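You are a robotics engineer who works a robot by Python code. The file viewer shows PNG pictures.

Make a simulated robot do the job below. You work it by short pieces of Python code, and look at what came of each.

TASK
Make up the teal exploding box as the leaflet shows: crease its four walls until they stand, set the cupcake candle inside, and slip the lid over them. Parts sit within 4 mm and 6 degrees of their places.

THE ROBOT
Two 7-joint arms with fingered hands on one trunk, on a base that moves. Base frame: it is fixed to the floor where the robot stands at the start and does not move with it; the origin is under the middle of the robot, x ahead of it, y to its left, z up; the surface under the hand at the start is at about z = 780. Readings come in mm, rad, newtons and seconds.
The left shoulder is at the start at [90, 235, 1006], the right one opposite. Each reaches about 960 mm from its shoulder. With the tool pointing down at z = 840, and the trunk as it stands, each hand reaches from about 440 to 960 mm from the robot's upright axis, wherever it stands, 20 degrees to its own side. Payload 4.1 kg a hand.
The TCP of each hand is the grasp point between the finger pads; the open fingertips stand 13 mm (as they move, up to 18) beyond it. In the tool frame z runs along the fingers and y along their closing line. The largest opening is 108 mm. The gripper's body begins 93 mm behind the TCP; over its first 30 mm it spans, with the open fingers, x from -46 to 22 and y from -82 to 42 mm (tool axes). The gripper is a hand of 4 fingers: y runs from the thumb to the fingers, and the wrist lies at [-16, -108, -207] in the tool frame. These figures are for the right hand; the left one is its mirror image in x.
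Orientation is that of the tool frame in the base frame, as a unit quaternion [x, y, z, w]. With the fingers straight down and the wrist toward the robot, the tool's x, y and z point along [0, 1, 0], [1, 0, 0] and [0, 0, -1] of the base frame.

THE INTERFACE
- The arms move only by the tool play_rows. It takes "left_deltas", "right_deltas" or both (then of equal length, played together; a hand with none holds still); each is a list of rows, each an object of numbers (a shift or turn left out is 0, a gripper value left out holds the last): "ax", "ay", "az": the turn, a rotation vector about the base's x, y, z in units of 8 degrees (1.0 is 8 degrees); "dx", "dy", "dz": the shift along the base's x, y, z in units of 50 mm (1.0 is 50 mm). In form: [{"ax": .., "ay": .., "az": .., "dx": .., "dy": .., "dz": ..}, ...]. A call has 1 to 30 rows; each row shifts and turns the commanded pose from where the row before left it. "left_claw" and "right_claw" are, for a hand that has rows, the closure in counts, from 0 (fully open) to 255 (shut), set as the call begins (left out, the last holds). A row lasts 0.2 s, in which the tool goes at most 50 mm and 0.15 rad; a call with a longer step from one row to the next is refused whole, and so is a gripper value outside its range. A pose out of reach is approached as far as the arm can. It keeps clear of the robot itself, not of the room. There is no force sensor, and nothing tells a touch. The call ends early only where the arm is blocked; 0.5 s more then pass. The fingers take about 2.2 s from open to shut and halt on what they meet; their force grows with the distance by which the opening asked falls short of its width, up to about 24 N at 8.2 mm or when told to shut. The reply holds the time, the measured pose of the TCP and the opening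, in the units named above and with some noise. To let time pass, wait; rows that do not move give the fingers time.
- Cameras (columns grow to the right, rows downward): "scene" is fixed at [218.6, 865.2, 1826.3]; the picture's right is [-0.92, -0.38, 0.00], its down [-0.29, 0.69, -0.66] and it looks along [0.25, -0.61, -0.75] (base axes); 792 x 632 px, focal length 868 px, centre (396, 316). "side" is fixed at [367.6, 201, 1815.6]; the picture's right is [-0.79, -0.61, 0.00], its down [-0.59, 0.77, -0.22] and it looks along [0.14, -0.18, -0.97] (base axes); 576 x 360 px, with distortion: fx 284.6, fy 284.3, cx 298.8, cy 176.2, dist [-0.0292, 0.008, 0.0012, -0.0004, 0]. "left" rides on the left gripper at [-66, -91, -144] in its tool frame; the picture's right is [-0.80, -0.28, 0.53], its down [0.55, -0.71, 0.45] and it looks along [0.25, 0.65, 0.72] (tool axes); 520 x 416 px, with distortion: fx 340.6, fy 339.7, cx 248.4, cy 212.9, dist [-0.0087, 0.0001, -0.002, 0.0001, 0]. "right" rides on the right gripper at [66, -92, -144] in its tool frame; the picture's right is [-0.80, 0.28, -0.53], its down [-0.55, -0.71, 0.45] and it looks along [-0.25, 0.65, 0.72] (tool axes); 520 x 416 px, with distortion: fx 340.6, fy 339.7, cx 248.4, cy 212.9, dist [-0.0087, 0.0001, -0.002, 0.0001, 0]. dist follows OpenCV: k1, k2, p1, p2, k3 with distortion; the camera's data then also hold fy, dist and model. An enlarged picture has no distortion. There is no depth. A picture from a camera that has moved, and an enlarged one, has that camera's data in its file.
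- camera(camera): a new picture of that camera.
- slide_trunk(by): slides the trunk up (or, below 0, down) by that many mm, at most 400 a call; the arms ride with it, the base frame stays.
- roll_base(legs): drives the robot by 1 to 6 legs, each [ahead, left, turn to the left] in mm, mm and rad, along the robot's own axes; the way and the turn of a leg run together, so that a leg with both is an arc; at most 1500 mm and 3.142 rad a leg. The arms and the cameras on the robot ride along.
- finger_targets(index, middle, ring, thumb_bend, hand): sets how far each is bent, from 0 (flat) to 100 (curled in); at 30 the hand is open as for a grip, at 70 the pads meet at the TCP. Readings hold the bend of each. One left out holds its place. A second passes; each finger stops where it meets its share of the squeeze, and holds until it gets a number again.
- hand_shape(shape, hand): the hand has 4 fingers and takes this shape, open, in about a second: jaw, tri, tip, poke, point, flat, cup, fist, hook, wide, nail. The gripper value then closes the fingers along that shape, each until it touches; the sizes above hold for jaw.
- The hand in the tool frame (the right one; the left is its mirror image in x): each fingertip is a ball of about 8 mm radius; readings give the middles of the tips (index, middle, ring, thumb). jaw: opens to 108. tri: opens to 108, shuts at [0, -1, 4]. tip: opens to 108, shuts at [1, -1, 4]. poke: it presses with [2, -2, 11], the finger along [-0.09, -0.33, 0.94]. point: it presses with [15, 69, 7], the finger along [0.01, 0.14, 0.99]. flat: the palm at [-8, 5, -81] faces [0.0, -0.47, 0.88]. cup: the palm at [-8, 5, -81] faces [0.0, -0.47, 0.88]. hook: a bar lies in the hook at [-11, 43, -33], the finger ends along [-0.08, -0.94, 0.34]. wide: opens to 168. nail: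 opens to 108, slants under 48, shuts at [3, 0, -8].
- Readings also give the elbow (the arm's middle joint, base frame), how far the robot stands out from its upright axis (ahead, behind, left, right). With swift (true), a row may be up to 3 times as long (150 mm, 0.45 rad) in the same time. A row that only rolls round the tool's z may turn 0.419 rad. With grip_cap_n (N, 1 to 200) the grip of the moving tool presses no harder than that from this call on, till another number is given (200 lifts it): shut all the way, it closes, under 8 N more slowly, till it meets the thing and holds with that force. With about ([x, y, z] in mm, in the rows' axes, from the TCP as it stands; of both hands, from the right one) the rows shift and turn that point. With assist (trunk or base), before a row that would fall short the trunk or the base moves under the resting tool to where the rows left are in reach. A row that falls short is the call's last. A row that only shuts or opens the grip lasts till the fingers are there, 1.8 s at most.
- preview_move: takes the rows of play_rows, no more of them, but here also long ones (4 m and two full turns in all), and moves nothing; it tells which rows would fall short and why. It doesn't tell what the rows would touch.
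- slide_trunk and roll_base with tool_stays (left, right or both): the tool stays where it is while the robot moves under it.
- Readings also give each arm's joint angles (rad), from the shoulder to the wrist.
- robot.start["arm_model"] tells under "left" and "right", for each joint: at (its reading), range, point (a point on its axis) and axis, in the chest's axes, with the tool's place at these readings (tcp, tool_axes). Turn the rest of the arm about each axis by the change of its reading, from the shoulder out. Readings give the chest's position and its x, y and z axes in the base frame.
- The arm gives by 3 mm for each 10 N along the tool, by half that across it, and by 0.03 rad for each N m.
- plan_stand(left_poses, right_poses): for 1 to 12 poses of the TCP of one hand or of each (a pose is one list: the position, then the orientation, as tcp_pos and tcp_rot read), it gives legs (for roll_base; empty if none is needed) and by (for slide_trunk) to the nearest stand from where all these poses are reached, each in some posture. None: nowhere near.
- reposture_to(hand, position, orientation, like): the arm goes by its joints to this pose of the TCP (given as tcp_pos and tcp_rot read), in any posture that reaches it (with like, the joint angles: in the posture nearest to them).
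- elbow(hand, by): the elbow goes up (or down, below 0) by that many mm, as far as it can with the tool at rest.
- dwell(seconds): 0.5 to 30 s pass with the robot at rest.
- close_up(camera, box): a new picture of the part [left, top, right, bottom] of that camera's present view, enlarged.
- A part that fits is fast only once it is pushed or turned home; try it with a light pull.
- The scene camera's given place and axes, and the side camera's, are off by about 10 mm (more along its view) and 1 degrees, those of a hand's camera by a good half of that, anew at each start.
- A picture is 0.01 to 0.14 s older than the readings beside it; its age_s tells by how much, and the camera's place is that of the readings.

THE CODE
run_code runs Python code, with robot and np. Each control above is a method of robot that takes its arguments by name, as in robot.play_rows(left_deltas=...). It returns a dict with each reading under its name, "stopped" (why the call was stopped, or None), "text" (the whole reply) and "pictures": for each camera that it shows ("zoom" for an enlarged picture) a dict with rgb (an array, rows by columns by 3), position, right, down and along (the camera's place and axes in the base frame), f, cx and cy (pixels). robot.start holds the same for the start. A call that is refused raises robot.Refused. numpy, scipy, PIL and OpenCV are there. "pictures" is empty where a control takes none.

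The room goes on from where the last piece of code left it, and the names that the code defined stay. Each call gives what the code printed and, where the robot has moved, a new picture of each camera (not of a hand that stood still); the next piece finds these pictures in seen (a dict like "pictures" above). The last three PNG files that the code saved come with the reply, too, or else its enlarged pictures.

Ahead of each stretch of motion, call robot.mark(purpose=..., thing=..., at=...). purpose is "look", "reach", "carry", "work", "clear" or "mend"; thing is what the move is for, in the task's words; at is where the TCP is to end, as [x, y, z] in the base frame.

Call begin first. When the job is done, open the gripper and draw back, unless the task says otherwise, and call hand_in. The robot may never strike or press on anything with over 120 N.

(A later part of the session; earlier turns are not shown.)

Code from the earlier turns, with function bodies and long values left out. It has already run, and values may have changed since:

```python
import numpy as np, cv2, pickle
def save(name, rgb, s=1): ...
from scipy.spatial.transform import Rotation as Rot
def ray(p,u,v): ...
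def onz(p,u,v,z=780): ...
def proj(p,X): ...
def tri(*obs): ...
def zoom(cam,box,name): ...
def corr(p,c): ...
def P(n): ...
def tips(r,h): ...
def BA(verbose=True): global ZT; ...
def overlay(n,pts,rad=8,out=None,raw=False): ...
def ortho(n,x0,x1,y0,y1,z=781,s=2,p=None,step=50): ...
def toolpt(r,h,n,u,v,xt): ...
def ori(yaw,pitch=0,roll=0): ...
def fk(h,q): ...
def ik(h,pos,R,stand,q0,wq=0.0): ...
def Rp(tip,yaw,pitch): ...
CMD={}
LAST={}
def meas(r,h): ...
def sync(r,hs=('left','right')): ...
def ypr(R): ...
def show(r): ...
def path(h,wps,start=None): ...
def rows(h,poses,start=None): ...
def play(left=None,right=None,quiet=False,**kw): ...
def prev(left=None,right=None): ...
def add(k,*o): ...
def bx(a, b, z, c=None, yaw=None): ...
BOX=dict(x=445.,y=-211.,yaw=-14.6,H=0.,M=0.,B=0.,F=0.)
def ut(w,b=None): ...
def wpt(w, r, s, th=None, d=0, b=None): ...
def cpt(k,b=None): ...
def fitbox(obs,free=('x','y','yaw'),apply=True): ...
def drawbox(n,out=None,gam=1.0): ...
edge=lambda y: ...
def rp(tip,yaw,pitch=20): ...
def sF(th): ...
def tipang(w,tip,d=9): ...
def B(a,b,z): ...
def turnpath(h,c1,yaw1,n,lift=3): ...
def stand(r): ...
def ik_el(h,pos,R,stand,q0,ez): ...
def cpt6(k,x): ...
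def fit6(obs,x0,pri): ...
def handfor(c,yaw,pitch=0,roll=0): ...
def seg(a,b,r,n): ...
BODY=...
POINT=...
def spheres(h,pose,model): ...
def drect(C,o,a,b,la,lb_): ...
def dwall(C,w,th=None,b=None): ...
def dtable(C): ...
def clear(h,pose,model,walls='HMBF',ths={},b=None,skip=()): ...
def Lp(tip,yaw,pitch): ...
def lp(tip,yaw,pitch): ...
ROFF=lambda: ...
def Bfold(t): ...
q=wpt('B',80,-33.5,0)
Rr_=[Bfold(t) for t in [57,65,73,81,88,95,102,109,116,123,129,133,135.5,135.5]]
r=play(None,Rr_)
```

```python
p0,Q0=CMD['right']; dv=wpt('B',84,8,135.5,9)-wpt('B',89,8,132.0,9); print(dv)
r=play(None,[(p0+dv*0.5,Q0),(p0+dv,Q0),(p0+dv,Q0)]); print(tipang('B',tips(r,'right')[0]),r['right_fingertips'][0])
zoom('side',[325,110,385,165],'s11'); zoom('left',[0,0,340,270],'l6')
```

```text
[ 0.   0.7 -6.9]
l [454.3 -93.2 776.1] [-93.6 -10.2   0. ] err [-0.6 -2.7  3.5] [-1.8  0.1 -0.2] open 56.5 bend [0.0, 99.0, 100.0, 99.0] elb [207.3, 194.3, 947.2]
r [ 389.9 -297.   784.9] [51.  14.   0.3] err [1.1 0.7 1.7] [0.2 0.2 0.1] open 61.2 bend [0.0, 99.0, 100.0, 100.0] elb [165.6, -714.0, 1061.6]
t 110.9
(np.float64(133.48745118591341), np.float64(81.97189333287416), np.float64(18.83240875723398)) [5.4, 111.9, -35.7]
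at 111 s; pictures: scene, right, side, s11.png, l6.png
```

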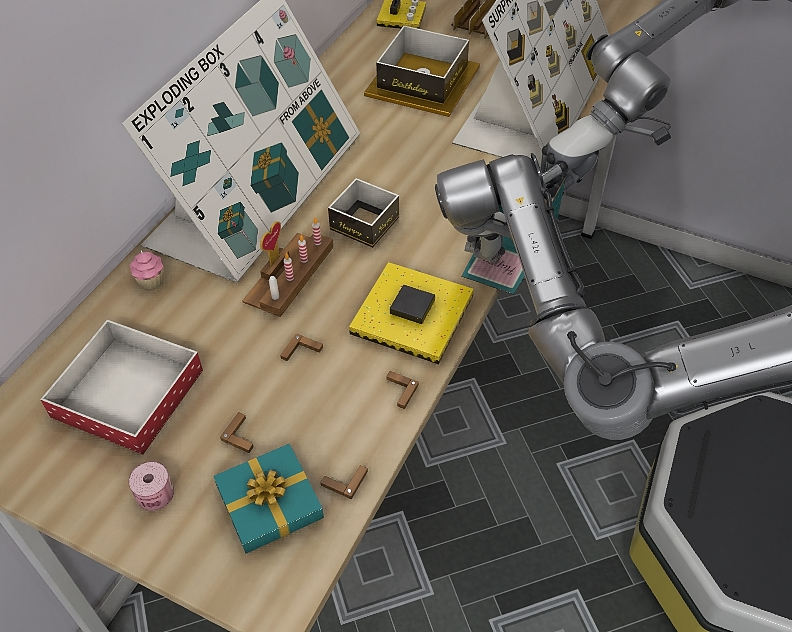

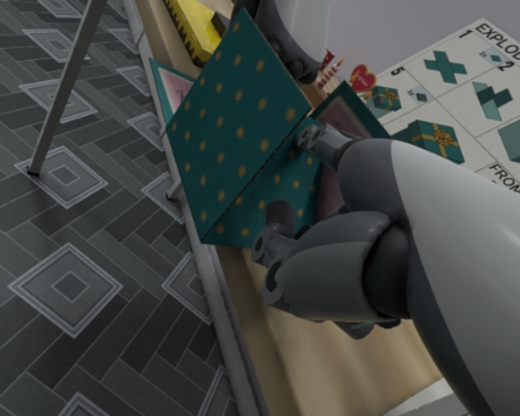

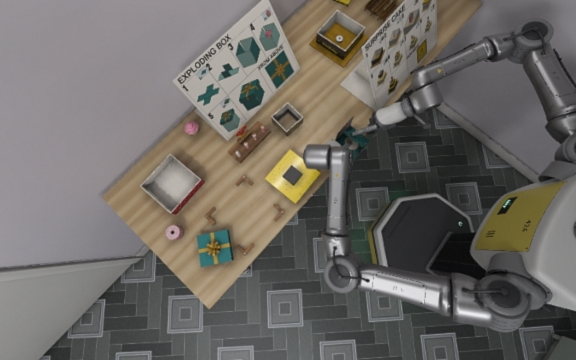

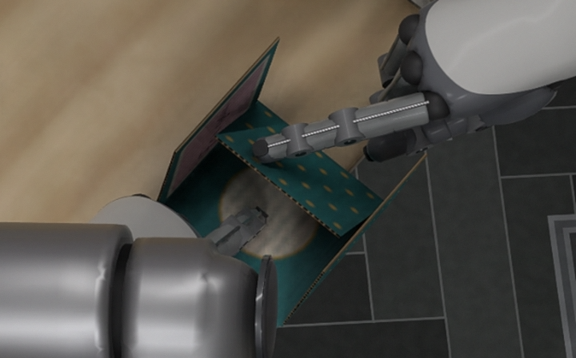

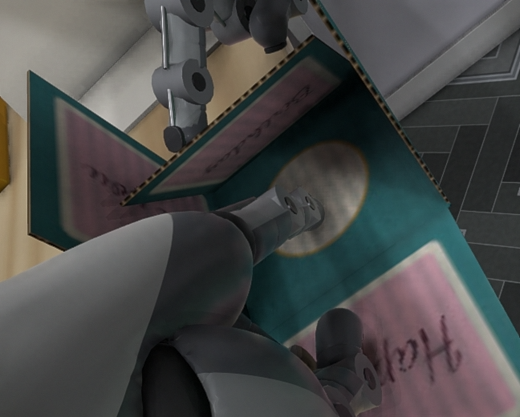

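```python
fitbox([('B1','l6',120,204),('B2','l6',312,35),('B1','s11',217,136),('B2','s11',340,236)],('B',))
for t in (133,136): b=dict(BOX,B=t); print(t,proj(P('l6'),cpt('B1',b)),proj(P('l6'),cpt('B2',b)))
```

```text
{'x': 429.9, 'y': -214.9, 'yaw': 86.7, 'H': 0, 'M': 89.2, 'B': 134.6, 'F': 88.7}
[('B1', 'l6', [-0.5, -1.9]), ('B2', 'l6', [-0.5, -2.8]), ('B1', 's11', [-2.9, 3.0]), ('B2', 's11', [-1.5, 2.5])]
133 [[113.9 193.3]] [[305.5  20. ]]
136 [[123.6 204.8]] [[315.3  34.2]]
at 111 s; pictures: none, as the robot has not moved
```

```python
def Bback(t): return rp(wpt('B',74,4,t,9),51,14)
Rr_=[Bback(t) for t in [132,125,117,108,99,91,83,75]]
robot.mark(purpose='clear',thing='third wall of the teal exploding box',at=Rr_[-1][0].tolist())
r=play(None,Rr_); print(tipang('B',tips(r,'right')[0]),r['right_fingertips'][0])
zoom('side',[325,105,385,165],'s11'); zoom('left',[0,0,340,270],'l6'); zoom('right',[130,0,460,270],'r6')
```

```text
l [454.4 -93.3 776.1] [-93.6 -10.3   0.1] err [-0.5 -2.8  3.5] [-1.7 -0.  -0.2] open 56.2 bend [0.0, 99.0, 100.0, 99.0] elb [208.5, 191.5, 950.4]
r [ 380.3 -375.7  798.5] [51.1 14.  -0. ] err [ 1.5 -0.4  0.4] [-0. -0.  0.] open 54.0 bend [0.0, 99.0, 100.0, 100.0] elb [161.5, -693.3, 1214.7]
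t 113.8
(np.float64(73.64528693121761), np.float64(74.58316240196774), np.float64(4.376690753056461)) [12.5, 103.8, -27.2]
at 114 s; pictures: scene, right, side, s11.png, l6.png, r6.png
```

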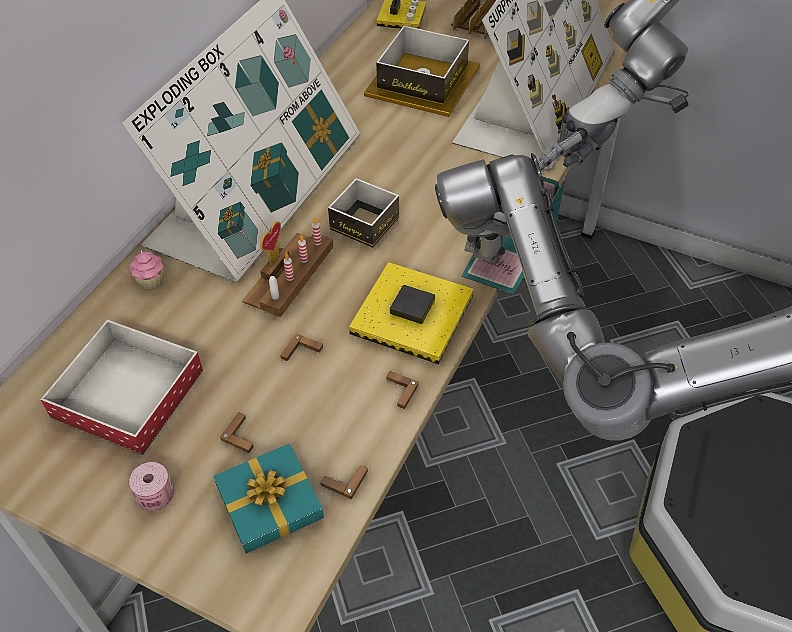

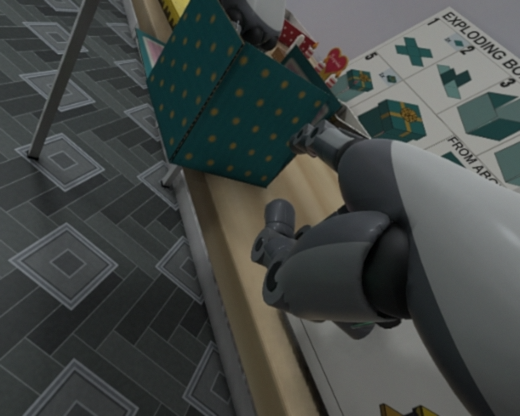

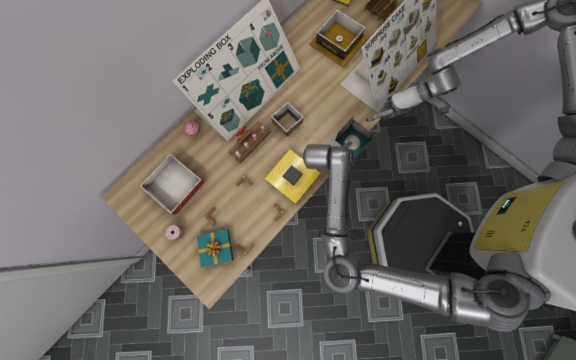

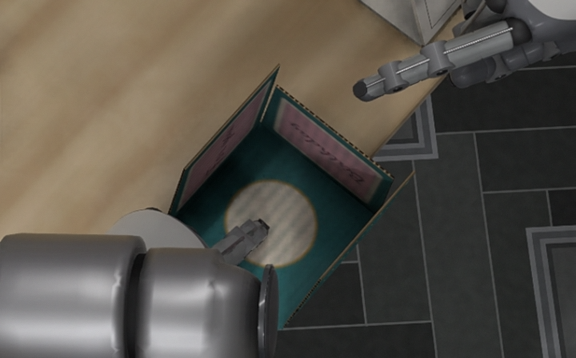

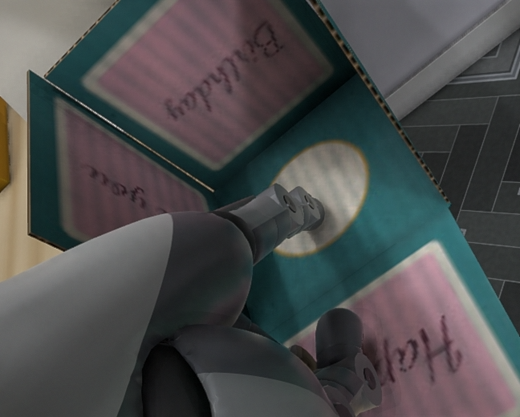

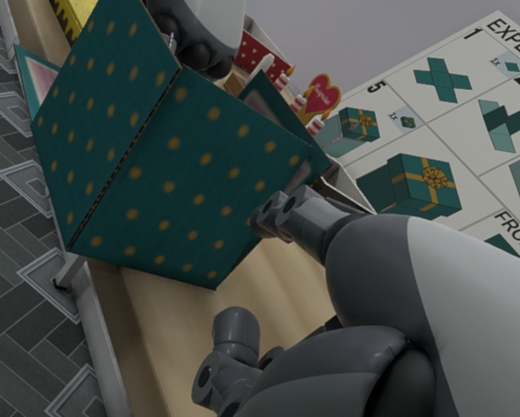

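```python
BOX['B']=92
fitbox([('B1','l6',45,77),('B1','s11',279,86),('B2','s11',394,177),('F2','s11',279,64),('F1','s11',184,168),('F2','l6',28,70),('F1','l6',29,234),('M1','s11',415,170),('M1','r6',181,66),('B1','r6',317,146),('cBM','r6',68,251),('cFB','r6',215,289),('cMH','r6',30,125),('cMH','l6',449,203),('cFB','l6',213,191)],('x','y','yaw','B','F','M'))
print(LAST['r']['right_joint angles'],LAST['r']['left_joint angles'])
```

```text
{'x': 429.5, 'y': -214.7, 'yaw': 86.4, 'H': 0, 'M': 89.3, 'B': 100.1, 'F': 88.6}
[('B1', 'l6', [-1.4, -1.1]), ('B1', 's11', [-0.8, -0.5]), ('B2', 's11', [0.5, 0.1]), ('F2', 's11', [0.4, -0.5]), ('F1', 's11', [0.9, 0.1]), ('F2', 'l6', [-2.0, -0.1]), ('F1', 'l6', [-0.3, -0.3]), ('M1', 's11', [0.5, -0.0]), ('M1', 'r6', [1.3, -0.7]), ('B1', 'r6', [-2.3, -1.4]), ('cBM', 'r6', [0.6, -2.3]), ('cFB', 'r6', [1.0, -1.5]), ('cMH', 'r6', [1.4, -2.1]), ('cMH', 'l6', [0.7, -0.2]), ('cFB', 'l6', [-0.3, -0.5])]
[1.745, 1.161, -2.201, 1.869, -1.808, -0.075, -2.749] [0.977, 0.663, -0.787, 1.632, 1.447, -1.454, -0.649]
at 114 s; pictures: none, as the robot has not moved
```

```python
uH,tH=ut('H'); uF,tF=ut('F'); YR=BOX['yaw']
def lane(l,s,z): return np.array([BOX['x'],BOX['y'],0])+uH*l+uF*s+[0,0,z]
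TIPM=np.array([-11,113,-22.])
def rm(tip,yaw,pitch): R=ori(yaw,pitch); return (np.array(tip)-R.apply(TIPM)-ROFF(),R)
t0=tips(LAST['r'],'right')[0]
Rr_=path('right',[(*rp(t0+[-2,-2,45],54,6),20,6),(*rm(lane(-22,2,925),YR-6,-26),25,7)])
test=Rr_+[rm(lane(0,2,895),YR,-28),rm(lane(0,2,841),YR,-28),rm(lane(-12,2,789),YR,-28)]
prev(None,test)
q=np.array(LAST['r']['right_joint angles'])
np.set_printoptions(precision=2)
for p,R in test[::2]+test[-1:]:
    q,e,m,j,el,wr=ik('right',p,R,stand(LAST['r']),q); print(q,round(e,1),el.round(),wr.round())
np.set_printoptions(precision=1)
for ps in Rr_: print(clear('right',ps,POINT,'MFB'))
```

```text
right right hand would fall short: row 5, 6, 7, 8, 9, 10, 11, 12 (row 5: joint 3, 5 at its end (1 is at the shoulder); short by 6.0 mm and 0.035 rad; another posture of the arm reaches the last pose; with assist the robot looks for a place from which the rows are in reach)
right fingertips at the last pose, as now bent (base frame): [[408.0, -231.0, 798.0], [426.0, -315.0, 879.0], [442.0, -316.0, 888.0], [405.0, -291.0, 832.0]]
[ 1.91  1.09 -2.29  1.9  -2.26 -0.05 -2.17] 0.1 [ 166. -665. 1259.] [ 301. -505.  999.]
[ 2.17  0.95 -2.53  1.9  -2.4  -0.17 -1.86] 0.1 [ 162. -602. 1330.] [ 315. -501. 1051.]
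[ 2.31  0.78 -2.57  1.87 -2.86 -0.28 -1.35] 5.7 [ 161. -531. 1370.] [ 351. -462. 1101.]
[ 2.35  0.69 -2.57  1.77 -2.86 -0.47 -1.39] 37.9 [ 162. -494. 1380.] [ 379. -431. 1131.]
[ 2.38  0.59 -2.57  1.63 -2.86 -0.7  -1.41] 67.9 [ 162. -455. 1385.] [ 408. -395. 1165.]
[ 2.27  0.46 -2.57  1.62 -2.86 -0.56 -1.51] 55.8 [ 194. -416. 1347.] [ 410. -364. 1094.]
[ 2.18  0.46 -2.57  1.64 -2.86 -0.45 -1.57] 53.6 [ 215. -424. 1317.] [ 405. -377. 1043.]
{'M': (56, 8), 'F': (51, 8), 'B': (36, 8), 'tab': (63, 9), 'leaf': (45, 22)}
{'M': (57, 8), 'F': (53, 8), 'B': (39, 8), 'tab': (81, 9), 'leaf': (53, 22)}
{'M': (60, 8), 'F': (57, 8), 'B': (45, 8), 'tab': (99, 9), 'leaf': (61, 22)}
{'M': (53, 8), 'F': (55, 8), 'B': (37, 8), 'tab': (112, 9), 'leaf': (65, 22)}
{'M': (50, 8), 'F': (57, 8), 'B': (33, 8), 'tab': (119, 8), 'leaf': (68, 22)}
{'M': (49, 8), 'F': (63, 8), 'B': (33, 8), 'tab': (125, 8), 'leaf': (74, 22)}
{'M': (50, 8), 'F': (70, 8), 'B': (37, 8), 'tab': (131, 8), 'leaf': (81, 22)}
{'M': (52, 8), 'F': (77, 8), 'B': (43, 8), 'tab': (138, 8), 'leaf': (90, 22)}
{'M': (55, 8), 'F': (86, 8), 'B': (50, 8), 'tab': (144, 8), 'leaf': (100, 22)}
at 114 s; pictures: scene, side
```

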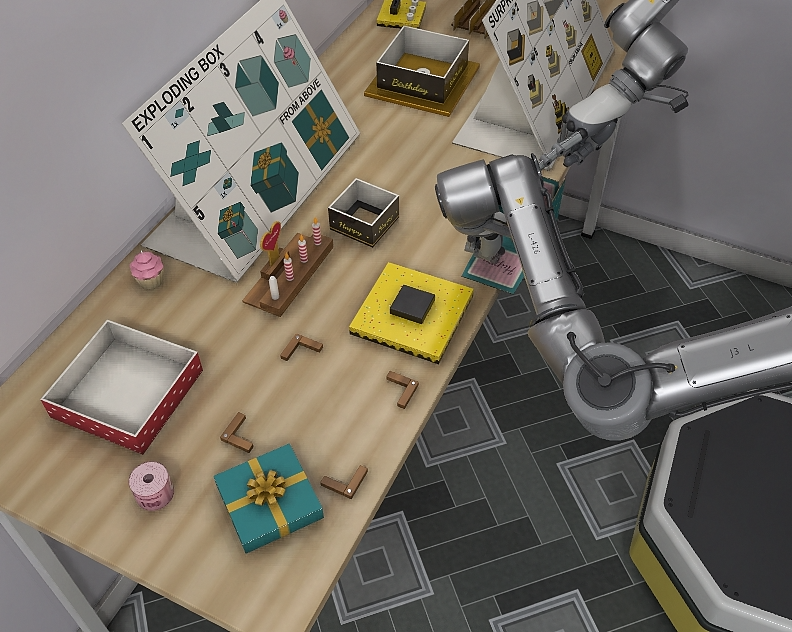

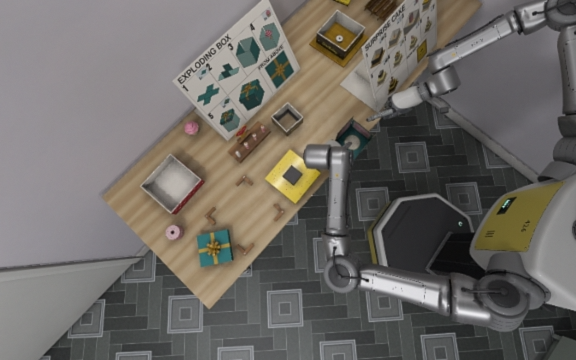

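```python
np.set_printoptions(precision=2)
S0=stand(LAST['r']); print(S0)
for yaw in (86,76,66,56):
    for tip in (lane(0,2,900),lane(-12,2,789)):
        p,R=rm(tip,yaw,-28); q=np.array([1.3,1.0,-1.2,1.7,-1.5,1.2,-3.0])
        for ez in (-220,-120,0,120):
            q,e,m,j,el=ik_el('right',p,R,S0,q,ez); print(yaw,tip[2],ez,q,round(e,1),round(m,2),j,el.round())
np.set_printoptions(precision=1)
```

```text
(-198.4, -209.8, np.float64(-0.34377467707849396), 89.19999999999993)
86 900.0 -220 [ 1.03 -0.09  0.36  1.6  -3.23  2.51 -4.59] 3.8 -1.59 7 [ 213. -364.  902.]
86 900.0 -120 [ 1.28 -0.5   0.93  1.75 -4.16  2.33 -5.26] 0.0 -2.26 7 [ 173. -220.  962.]
86 900.0 0 [ 1.82 -0.62  1.73  1.79 -4.55  1.92 -5.45] 0.0 -2.44 7 [ 143. -151. 1082.]
86 900.0 120 [ 2.25 -0.46  2.38  1.78 -4.81  1.53 -5.46] 0.0 -2.46 7 [ 131. -154. 1202.]
86 789.0 -220 [ 0.85  0.21 -0.07  1.47 -2.59  2.18 -4.18] 0.0 -1.18 7 [ 195. -480.  862.]
86 789.0 -120 [ 1.04  0.59 -0.68  1.39 -1.94  1.76 -3.85] 0.0 -0.85 7 [ 224. -582.  962.]
86 789.0 0 [ 1.36  0.78 -1.3   1.39 -1.49  1.35 -3.79] 0.0 -0.79 7 [ 239. -608. 1082.]
86 789.0 120 [ 1.75  0.77 -2.    1.42 -1.    0.93 -3.93] 0.0 -0.93 7 [ 242. -571. 1202.]
76 900.0 -220 [ 1.01 -0.11  0.34  1.67 -3.24  2.53 -4.42] 2.9 -1.42 7 [ 207. -361.  893.]
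76 900.0 -120 [ 1.09  0.42 -0.32  1.46 -2.14  2.15 -3.68] 0.0 -0.68 7 [ 242. -525.  962.]
76 900.0 0 [ 1.34  0.74 -0.94  1.44 -1.61  1.68 -3.53] 0.0 -0.53 7 [ 244. -597. 1082.]
76 900.0 120 [ 1.7   0.86 -1.57  1.46 -1.21  1.28 -3.59] 0.0 -0.59 7 [ 230. -600. 1202.]
76 789.0 -220 [ 0.83  0.27 -0.16  1.53 -2.49  2.14 -3.91] 0.0 -0.91 7 [ 192. -500.  862.]
76 789.0 -120 [ 1.03  0.61 -0.71  1.47 -1.93  1.75 -3.62] 0.0 -0.62 7 [ 220. -592.  962.]
76 789.0 0 [ 1.35  0.8  -1.29  1.46 -1.53  1.34 -3.56] 0.0 -0.56 7 [ 235. -616. 1082.]
76 789.0 120 [ 1.75  0.8  -1.96  1.49 -1.09  0.92 -3.67] 0.0 -0.67 7 [ 238. -580. 1202.]
66 900.0 -220 [ 0.98 -0.12  0.31  1.73 -3.26  2.55 -4.25] 2.1 -1.25 7 [ 201. -357.  886.]
66 900.0 -120 [ 1.08  0.44 -0.35  1.52 -2.11  2.13 -3.45] 0.0 -0.44 7 [ 241. -532.  962.]
66 900.0 0 [ 1.34  0.75 -0.94  1.51 -1.63  1.68 -3.31] 0.0 -0.3 7 [ 242. -601. 1082.]
66 900.0 120 [ 1.7   0.87 -1.54  1.52 -1.26  1.28 -3.35] 0.0 -0.35 7 [ 227. -604. 1202.]
66 789.0 -220 [ 0.82  0.3  -0.22  1.58 -2.43  2.12 -3.67] 0.0 -0.66 7 [ 190. -513.  862.]
66 789.0 -120 [ 1.03  0.63 -0.72  1.53 -1.94  1.74 -3.4 ] 0.0 -0.4 7 [ 218. -597.  962.]
66 789.0 0 [ 1.35  0.81 -1.28  1.53 -1.58  1.33 -3.32] 0.0 -0.32 7 [ 233. -620. 1082.]
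66 789.0 120 [ 1.74  0.81 -1.92  1.55 -1.17  0.92 -3.41] 0.0 -0.41 7 [ 236. -584. 1202.]
56 900.0 -220 [ 0.96 -0.14  0.29  1.79 -3.29  2.57 -4.08] 1.5 -1.08 7 [ 195. -350.  880.]
56 900.0 -120 [ 1.28 -0.65  0.95  1.96 -4.29  2.25 -4.85] 0.0 -1.84 7 [ 132. -177.  962.]
56 900.0 0 [ 1.92 -0.75  1.81  1.98 -4.56  1.84 -4.98] 0.0 -1.98 7 [ 100. -119. 1082.]
56 900.0 120 [ 2.38 -0.57  2.47  1.97 -4.74  1.46 -5.  ] 0.0 -2.0 7 [  88. -122. 1202.]
56 789.0 -220 [ 0.82  0.32 -0.27  1.64 -2.4   2.11 -3.43] 0.0 -0.43 7 [ 188. -520.  862.]
56 789.0 -120 [ 1.03  0.63 -0.74  1.59 -1.95  1.74 -3.17] 0.0 -0.17 7 [ 217. -599.  962.]
56 789.0 0 [ 1.35  0.81 -1.28  1.59 -1.62  1.34 -3.09] 0.0 -0.08 7 [ 233. -620. 1082.]
56 789.0 120 [ 1.74  0.82 -1.89  1.6  -1.25  0.92 -3.15] 0.0 -0.14 7 [ 236. -585. 1202.]
at 114 s; pictures: none, as the robot has not moved
```

```python
def fkw(h,q,st):
    x,y,hd,dz=st; Rc=Rot.from_euler('z',hd,degrees=True).as_matrix(); c=np.array([x,y,992.6+dz])+Rc@[5,1,0]
    a,b,pts=fk(h,q); return Rc@a+c,Rot.from_matrix(Rc@b),[Rc@p+c for p in pts]
up=rp((395,-320,975),44,6)
Rr_=path('right',[(*rp(t0+[-8,-8,35],50,13),18),(*up,25)]); prev(None,Rr_)
hovR=rm(lane(-12,2,950),YR,-28)
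np.set_printoptions(precision=2)
q=np.array(LAST['r']['right_joint angles'])
for p,R in Rr_: q,e,m,j,el,wr=ik('right',p,R,S0,q)
qa=q; qb=ik_el('right',*hovR,S0,np.array([1.5,0.8,-1.3,1.4,-1.4,1.4,2.5]),100)[0]; print(qa,qb)
np.set_printoptions(precision=1)
for f in np.linspace(0,1,11):
    p,R,pts=fkw('right',qa+(qb-qa)*f,S0); C,rr=spheres('right',(p,R),POINT); print(p,C[8],'camera',C[-2],clear('right',(p,R),POINT,'MFB'))
```

```text
right right hand would fall short: row 8 (row 8: joint 3 at its end (1 is at the shoulder); short by 21.0 mm and 0.035 rad; another posture of the arm reaches the last pose; with assist the robot looks for a place from which the rows are in reach)
right fingertips at the last pose, as now bent (base frame): [[395.0, -320.0, 976.0], [330.0, -416.0, 997.0], [338.0, -431.0, 1004.0], [347.0, -369.0, 971.0]]
[ 2.44  1.1  -2.57  2.2  -2.72  0.08 -1.36] [ 1.62  0.85 -1.32  1.35 -1.28  1.52  2.47]
[ 331.5 -394.2  930.6] [ 393.5 -316.5  973.7] camera [ 192.8 -435.1 1071.5] {'M': (108, 8), 'F': (132, 8), 'B': (113, 8), 'tab': (181, 9), 'leaf': (126, 8)}
[ 378.9 -360.4  950.2] [ 470.9 -329.8  998.5] camera [ 245.7 -383.7 1100.1] {'M': (138, 9), 'F': (132, 8), 'B': (139, 8), 'tab': (196, 12), 'leaf': (73, 8)}
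[ 426.4 -333.3  973.5] [ 525.5 -357.4 1010.2] camera [ 304.7 -354.2 1133.2] {'M': (158, 12), 'F': (145, 9), 'B': (152, 9), 'tab': (204, 22), 'leaf': (24, 8)}
[ 471.1 -318.1  996.7] [ 553.4 -388.2 1004.2] camera [ 359.6 -350.  1162. ] {'M': (176, 22), 'F': (156, 22), 'B': (163, 12), 'tab': (208, 22), 'leaf': (-4, 8)}
[ 508.2 -317.1 1014. ] [ 555.1 -409.4  982.3] camera [ 400.6 -366.2 1177.7] {'M': (177, 22), 'F': (147, 22), 'B': (155, 22), 'tab': (194, 8), 'leaf': (-8, 7)}
[ 532.4 -327.6 1020.7] [ 535.6 -411.5  952.2] camera [ 421.1 -391.2 1176.7] {'M': (173, 20), 'F': (140, 22), 'B': (148, 22), 'tab': (164, 8), 'leaf': (-7, 7)}
[ 539.4 -343.3 1015. ] [ 503.3 -391.2  924.8] camera [ 419.2 -411.1 1162.4] {'M': (149, 19), 'F': (131, 8), 'B': (140, 21), 'tab': (137, 8), 'leaf': (-7, 8)}
[ 527.2 -356.1 1000.2] [ 467.6 -352.7  909.8] camera [ 399.7 -415.6 1145.1] {'M': (127, 7), 'F': (88, 8), 'B': (99, 8), 'tab': (122, 8), 'leaf': (26, 8)}
[ 497.5 -359.7  984. ] [ 437.  -305.9  912.1] camera [ 372.6 -401.9 1136.9] {'M': (78, 8), 'F': (62, 8), 'B': (60, 8), 'tab': (124, 8), 'leaf': (61, 9)}
[ 456.3 -352.2  975.7] [ 416.4 -262.5  930. ] camera [ 350.6 -376.  1146.1] {'M': (60, 8), 'F': (74, 8), 'B': (49, 8), 'tab': (142, 8), 'leaf': (95, 12)}
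[ 411.8 -337.   982.8] [ 405.7 -231.8  957.6] camera [ 344.9 -349.5 1172.9] {'M': (78, 8), 'F': (102, 8), 'B': (76, 8), 'tab': (170, 8), 'leaf': (112, 22)}
at 114 s; pictures: scene, side
```

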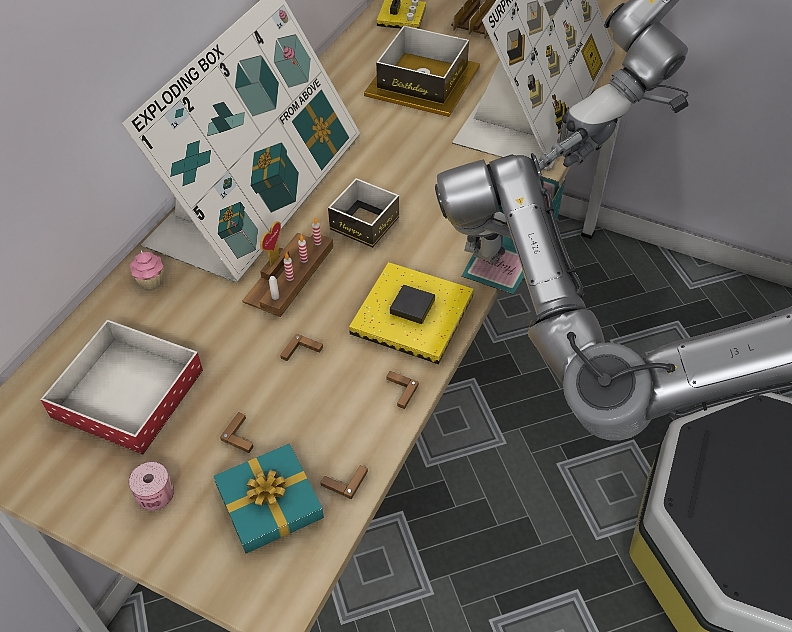

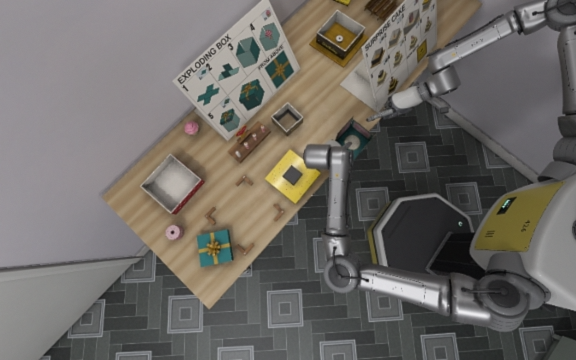

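```python
WR=np.array([-16,-108,-207.])
def rw(w,yaw,pitch): R=ori(yaw,pitch); return (np.array(w,float)-R.apply(WR),R)
w0=CMD['right'][0]+CMD['right'][1].apply(WR); wE=hovR[0]+hovR[1].apply(WR); print(w0,wE)
hovR=rm(lane(-14,2,925),YR,-28); wE=hovR[0]+hovR[1].apply(WR)
keys=[(0,w0,51,14),(3,w0+[-6,0,50],45,6),(8,(320,-410,1150),10,-25),(12,(350,-340,1200),-35,-45),(22,(370,-310,1200),-160,-50),(27,(400,-325,1195),-225,-44),(31,wE,YR-360,-28)]
K=np.array([k[0] for k in keys]); V=np.array([np.r_[k[1],k[2],k[3]] for k in keys])
from scipy.interpolate import PchipInterpolator
sp=PchipInterpolator(K,V); Rr_=[rw(v[:3],v[3],v[4]) for v in sp(np.linspace(0,31,31)[1:])]
Rr_[-1]=(hovR[0],hovR[1])
rs=rows('right',Rr_); print(max(np.linalg.norm([a['dx'],a['dy'],a['dz']])*50 for a in rs),max(np.linalg.norm([a['ax'],a['ay'],a['az']])*8 for a in rs))
CL,rl=spheres('left',meas(LAST['r'],'left'),POINT)
for ps in Rr_[::2]+Rr_[-1:]:
    C,rr=spheres('right',ps,POINT); dl=(np.linalg.norm(C[:,None]-CL[None],axis=2)-rr[:,None]-rl[None]).min()
    print(C[8],{k:v[0] for k,v in clear('right',ps,POINT,'MFB').items()},'left hand',round(dl))
print(robot.preview_move(right_deltas=rs)['text'])
```

```text
[ 293.7 -505.8  972.9] [ 427.9 -336.2 1216.3]
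38.77312223515396 13.666979924421971
[ 425.4 -299.5  856. ] {'M': 57, 'F': 55, 'B': 39, 'tab': 55, 'leaf': 45} left hand 108
[ 430.3 -324.4  866.4] {'M': 78, 'F': 69, 'B': 65, 'tab': 72, 'leaf': 54} left hand 134
[ 441.3 -347.   877.4] {'M': 104, 'F': 84, 'B': 88, 'tab': 89, 'leaf': 34} left hand 159
[ 436.4 -359.5  892. ] {'M': 112, 'F': 98, 'B': 103, 'tab': 104, 'leaf': 37} left hand 177
[ 412.1 -358.9  905.6] {'M': 105, 'F': 112, 'B': 107, 'tab': 118, 'leaf': 63} left hand 185
[ 386.1 -333.7  921.2] {'M': 82, 'F': 117, 'B': 91, 'tab': 134, 'leaf': 100} left hand 178
[ 386.7 -327.3  922.1] {'M': 77, 'F': 113, 'B': 86, 'tab': 135, 'leaf': 103} left hand 174
[ 388.  -325.1  921.7] {'M': 75, 'F': 111, 'B': 84, 'tab': 134, 'leaf': 103} left hand 172
[ 388.3 -325.8  921.6] {'M': 76, 'F': 111, 'B': 84, 'tab': 134, 'leaf': 102} left hand 166
[ 386.6 -329.9  921.6] {'M': 79, 'F': 113, 'B': 88, 'tab': 134, 'leaf': 102} left hand 172
[ 382.2 -335.6  921.6] {'M': 84, 'F': 117, 'B': 93, 'tab': 135, 'leaf': 103} left hand 177
[ 373.8 -341.5  920.6] {'M': 88, 'F': 130, 'B': 99, 'tab': 135, 'leaf': 93} left hand 187
[ 362.8 -337.   918.5] {'M': 84, 'F': 135, 'B': 95, 'tab': 135, 'leaf': 98} left hand 186
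[ 360.7 -311.9  918.4] {'M': 63, 'F': 126, 'B': 74, 'tab': 136, 'leaf': 100} left hand 170
[ 380.1 -261.3  925.2] {'M': 41, 'F': 102, 'B': 45, 'tab': 139, 'leaf': 102} left hand 132
[ 405.6 -233.8  932.6] {'M': 55, 'F': 85, 'B': 51, 'tab': 145, 'leaf': 101} left hand 107
right hand would fall short: row 4, 5, 6, 7, 8, 9, 10, 11, 12, 13, 14, 15, 16, 17, 18, 19 (row 4: joint 3 at its end (1 is at the shoulder); short by 4.0 mm and 0.035 rad; another posture of the arm reaches the last pose; with assist the robot looks for a place from which the rows are in reach)
right fingertips at the last pose, as now bent (base frame): [[408.0, -233.0, 934.0], [426.0, -317.0, 1015.0], [442.0, -318.0, 1024.0], [405.0, -293.0, 968.0]]
at 114 s; pictures: scene, side
```

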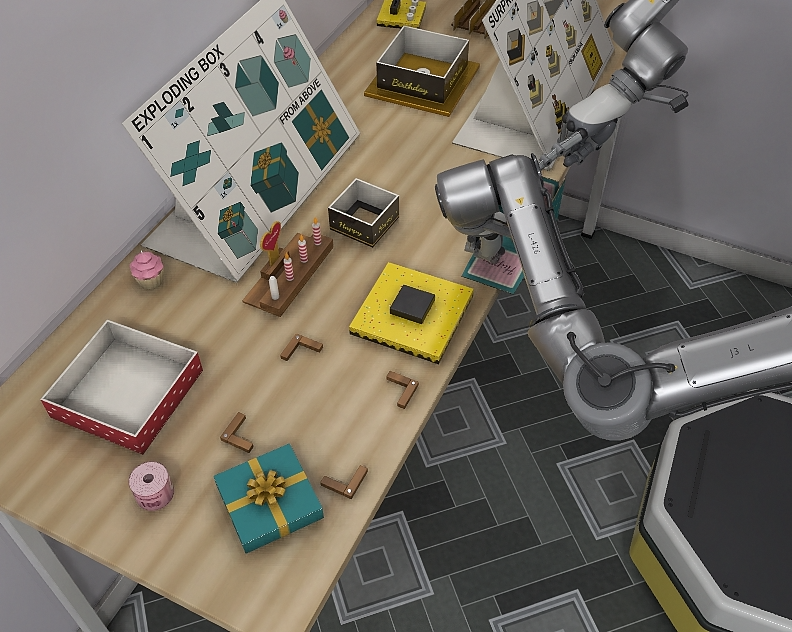

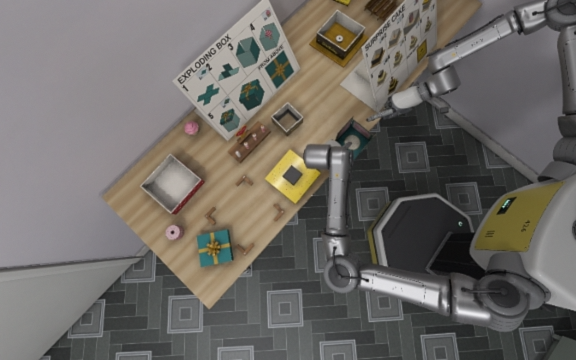

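```python
def build(keys,n):
    K=np.array([k[0] for k in keys]); V=np.array([np.r_[k[1],k[2],k[3]] for k in keys]); sp=PchipInterpolator(K,V)
    out=[rw(v[:3],v[3],v[4]) for v in sp(np.linspace(0,K[-1],n+1)[1:])]; return out
def wof(tip,yaw,pitch): p,R=rp(tip,yaw,pitch); return p+R.apply(WR)
cands={}
for nm,k1,k2 in [('a',((420,-305,862),36,4),((405,-325,885),5,-22)),('b',((420,-305,858),40,-2),((405,-325,880),15,-28)),('c',((415,-305,860),30,8),((400,-325,885),0,-15))]:
    keys=[(0,w0,51,14),(3,wof(*k1),*k1[1:]),(7,wof(*k2),*k2[1:]),(12,(350,-340,1195),-45,-45),(22,(370,-310,1200),-165,-50),(27,(400,-325,1195),-225,-44),(31,wE,YR-360,-28)]
    Rr_=build(keys,30); cands[nm]=Rr_; rs=rows('right',Rr_)
    mn={}
    for ps in Rr_:
        for k,v in clear('right',ps,POINT,'MFB').items(): mn[k]=min(mn.get(k,999),v[0])
    print(nm,round(max(np.linalg.norm([a['dx'],a['dy'],a['dz']])*50 for a in rs)),round(max(np.linalg.norm([a['ax'],a['ay'],a['az']])*8 for a in rs),1),mn,robot.preview_move(right_deltas=rs)['text'].split('\n')[0][:200])
```

```text
a 28 13.7 {'M': 41, 'F': 58, 'B': 35, 'tab': 56, 'leaf': 54} every row is in reach
b 27 14.0 {'M': 41, 'F': 55, 'B': 35, 'tab': 56, 'leaf': 51} every row is in reach
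c 29 13.7 {'M': 41, 'F': 60, 'B': 35, 'tab': 56, 'leaf': 58} every row is in reach
at 114 s; pictures: scene, side
```

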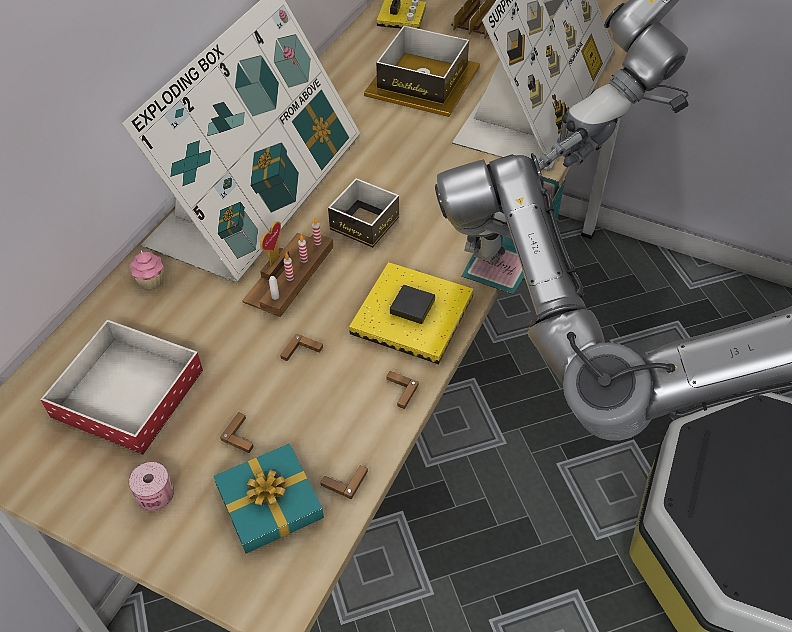

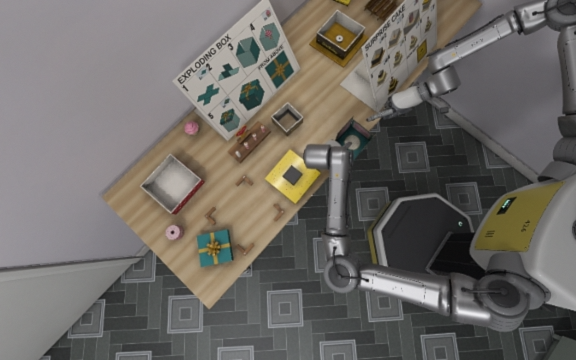

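```python
k1,k2=((420,-305,862),36,4),((405,-325,885),5,-22)
keys=[(0,w0,51,14),(3,wof(*k1),*k1[1:]),(7,wof(*k2),*k2[1:]),(12,(350,-340,1195),-45,-45),(22,(370,-310,1200),-165,-50),(27,(400,-325,1195),-225,-44),(31,wE,YR-360,-28)]
fine=[CMD['right']]+build(keys,620)
cum=np.r_[0,np.cumsum([max(np.degrees((b[1]*a[1].inv()).magnitude())/8.0,np.linalg.norm(b[0]-a[0])/25) for a,b in zip(fine,fine[1:])])]
n=int(np.ceil(cum[-1])); Rr_=[fine[int(np.argmin(abs(cum-c)))] for c in np.linspace(0,cum[-1],n+1)[1:]]
rs=rows('right',Rr_); print(n,max(np.linalg.norm([a['ax'],a['ay'],a['az']])*8 for a in rs))
robot.mark(purpose='reach',thing='base of the teal exploding box, to hold it down for the last wall',at=rm(lane(-12,2,789),YR,-28)[0].tolist())
r=robot.finger_targets(index=0,middle=0,ring=0,hand='right'); print(r['right_fingertips'])
r=play(None,Rr_); print(r['right_fingertips'],r['right_joint angles']); print(tips(r,'right'))
zoom('scene',[440,20,680,260],'c7')
```

```text
44 8.396971683326955
[[12.5, 103.8, -27.2], [-11.2, -0.3, -35.1], [-29.4, -6.0, -41.3], [11.2, 34.4, -28.1]]
l [454.5 -93.3 778.5] [-93.2 -10.2   0.1] err [-0.4 -2.8  5.9] [-1.8  0.   0.2] open 56.4 bend [0.0, 99.0, 100.0, 99.0] elb [206.7, 191.9, 950.5]
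r [ 414.6 -337.8  957.9] [ 86.5 -27.9   0.3] err [2.9 1.2 0.1] [0.1 0.3 0. ] open 54.6 bend [0.0, 0.0, 0.0, 95.0] elb [203.8, -553.8, 1312.1]
t 125.5
[[12.5, 103.8, -27.2], [-10.9, 114.3, -21.4], [-34.5, 105.1, -26.4], [11.2, 34.0, -29.1]] [2.075, 0.82, -2.19, 1.449, -0.689, 1.023, 2.199]
[[ 408.6 -232.8  933.4]
 [ 432.3 -227.7  923.2]
 [ 455.5 -234.9  931.9]
 [ 406.2 -293.5  967.8]]
at 125 s; pictures: scene, right, side, c7.png
```

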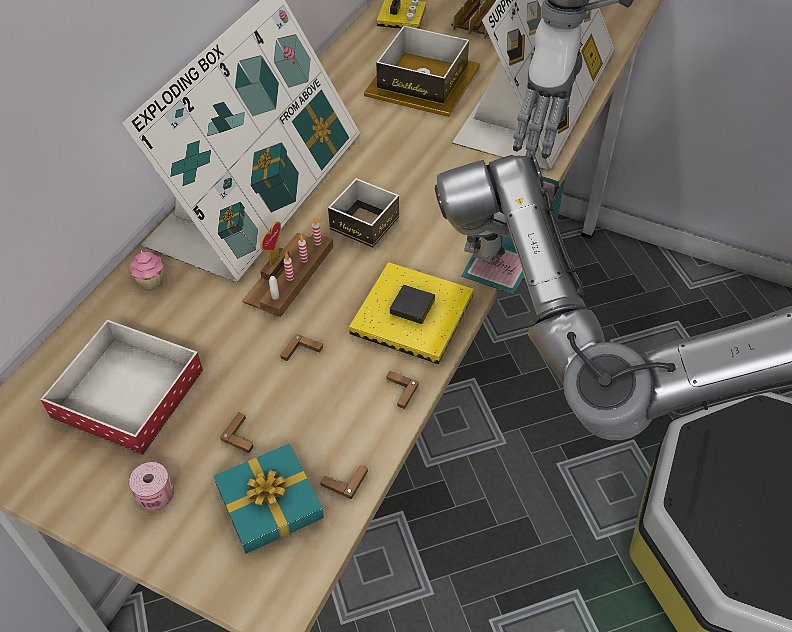

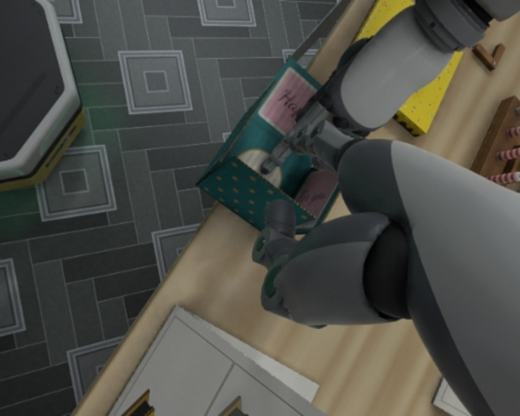

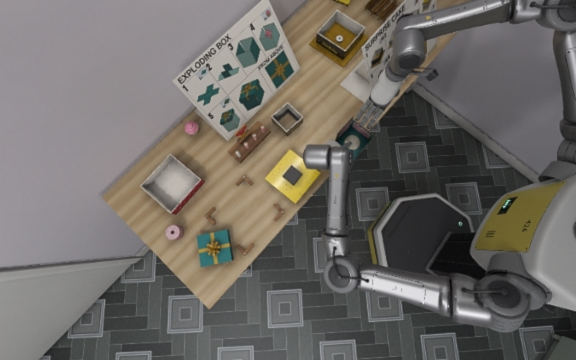

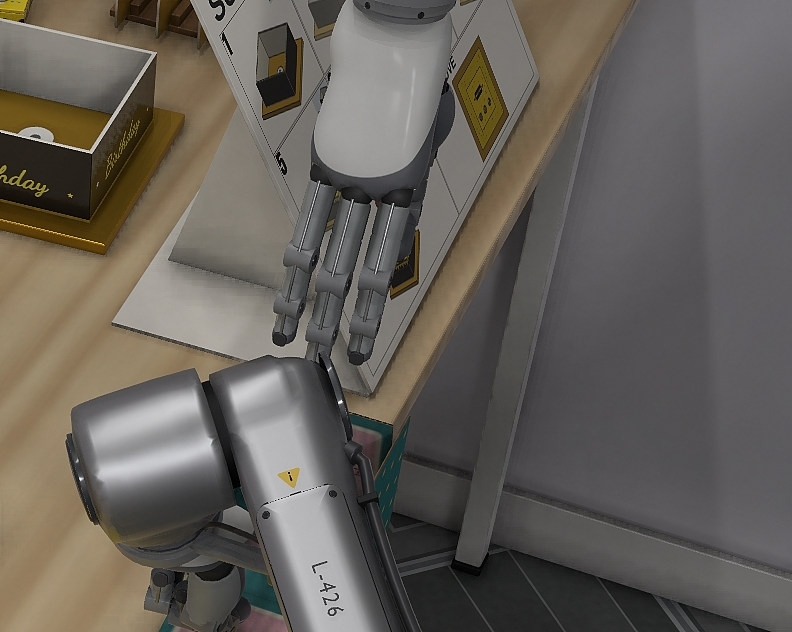

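```python
TIPM=np.array([-10.9,114.3,-21.4]); ROFF=lambda:np.array([2.0,0.8,0.6])
FLAT=seg((6,26,-81),(11,69,-57),11,5)+seg((11,69,-57),(12,90,-40),10,3)+[((12.5,103.8,-27.2),8)]+seg((-12,28,-81),(-11,99,-34),11,7)+[(TIPM,8)]+seg((-30,26,-81),(-34,90,-39),11,6)+[((-34.5,105,-26.4),8)]+seg((11,34,-28),(11,12,-35),10,3)+seg((11,12,-35),(11,-18,-57),13,3)+BODY
Rr_=path('right',[(*rm(lane(2,2,881),YR,-28),18),(*rm(lane(4,2,836),YR,-28),16),(*rm(lane(-22,2,833),YR,-28),7),(*rm(lane(-13,2,800),YR,-28),9),(*rm(lane(-11,2,793),YR,-28),4)])
for ps in Rr_[::2]+Rr_[-1:]:
    C,rr=spheres('right',(ps[0]+ROFF(),ps[1]),FLAT); dl=(np.linalg.norm(C[:,None]-CL[None],axis=2)-rr[:,None]-rl[None]).min()
    print(C[16],{k:v[0] for k,v in clear('right',(ps[0]+ROFF(),ps[1]),FLAT,'MFB').items()},'left',round(dl))
print(clear('right',(Rr_[-1][0]+ROFF(),Rr_[-1][1]),FLAT,'HB',{'H':138,'B':80}))
prev(None,Rr_)
r=play(None,Rr_); print(r['right_fingertips'],tips(r,'right'))
zoom('side',[325,105,385,165],'s11'); zoom('left',[0,0,340,270],'l6')
```

```text
[ 431.6 -223.   909.4] {'M': 45, 'F': 41, 'B': 35, 'tab': 121, 'leaf': 117} left 79
[ 431.6 -212.8  881. ] {'M': 25, 'F': 21, 'B': 25, 'tab': 93, 'leaf': 111} left 55
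[ 431.7 -211.5  851. ] {'M': 20, 'F': 16, 'B': 12, 'tab': 63, 'leaf': 101} left 33
[ 431.3 -217.3  835.2] {'M': 19, 'F': 15, 'B': -1, 'tab': 47, 'leaf': 92} left 28
[ 430.5 -230.3  833.8] {'M': 19, 'F': 15, 'B': -11, 'tab': 46, 'leaf': 82} left 37
[ 430.2 -234.5  824.8] {'M': 19, 'F': 15, 'B': -9, 'tab': 37, 'leaf': 76} left 35
[ 430.5 -230.1  808.2] {'M': 19, 'F': 14, 'B': -11, 'tab': 20, 'leaf': 73} left 23
[ 430.7 -226.8  796.5] {'M': 19, 'F': 14, 'B': -10, 'tab': 8, 'leaf': 72} left 14
[ 430.8 -225.8  793. ] {'M': 19, 'F': 14, 'B': -11, 'tab': 5, 'leaf': 71} left 12
{'H': (2, 4), 'B': (1, 1), 'tab': (5, 16), 'leaf': (71, 28)}
right every row is in reach
right fingertips at the last pose, as now bent (base frame): [[407.0, -230.0, 803.0], [430.0, -226.0, 793.0], [454.0, -233.0, 802.0], [404.0, -291.0, 838.0]]
l [454.5 -93.3 778.6] [-93.2 -10.2   0.1] err [-0.4 -2.8  6. ] [-1.8  0.   0.2] open 56.5 bend [0.0, 99.0, 100.0, 99.0] elb [207.1, 191.3, 951.2]
r [ 412.3 -336.   827.3] [ 86.8 -27.9   0.4] err [1.4 0.7 0.1] [0.1 0.3 0.2] open 54.8 bend [0.0, 0.0, 0.0, 95.0] elb [238.7, -546.1, 1244.8]
t 129.2
[[12.5, 103.8, -27.2], [-10.9, 114.3, -21.4], [-34.5, 105.1, -26.4], [11.2, 34.0, -29.1]] [[ 405.9 -231.   802.8]
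 [ 429.5 -225.8  792.6]
 [ 452.8 -233.   801.2]
 [ 403.8 -291.7  837.2]]
at 129 s; pictures: scene, right, side, s11.png, l6.png
```

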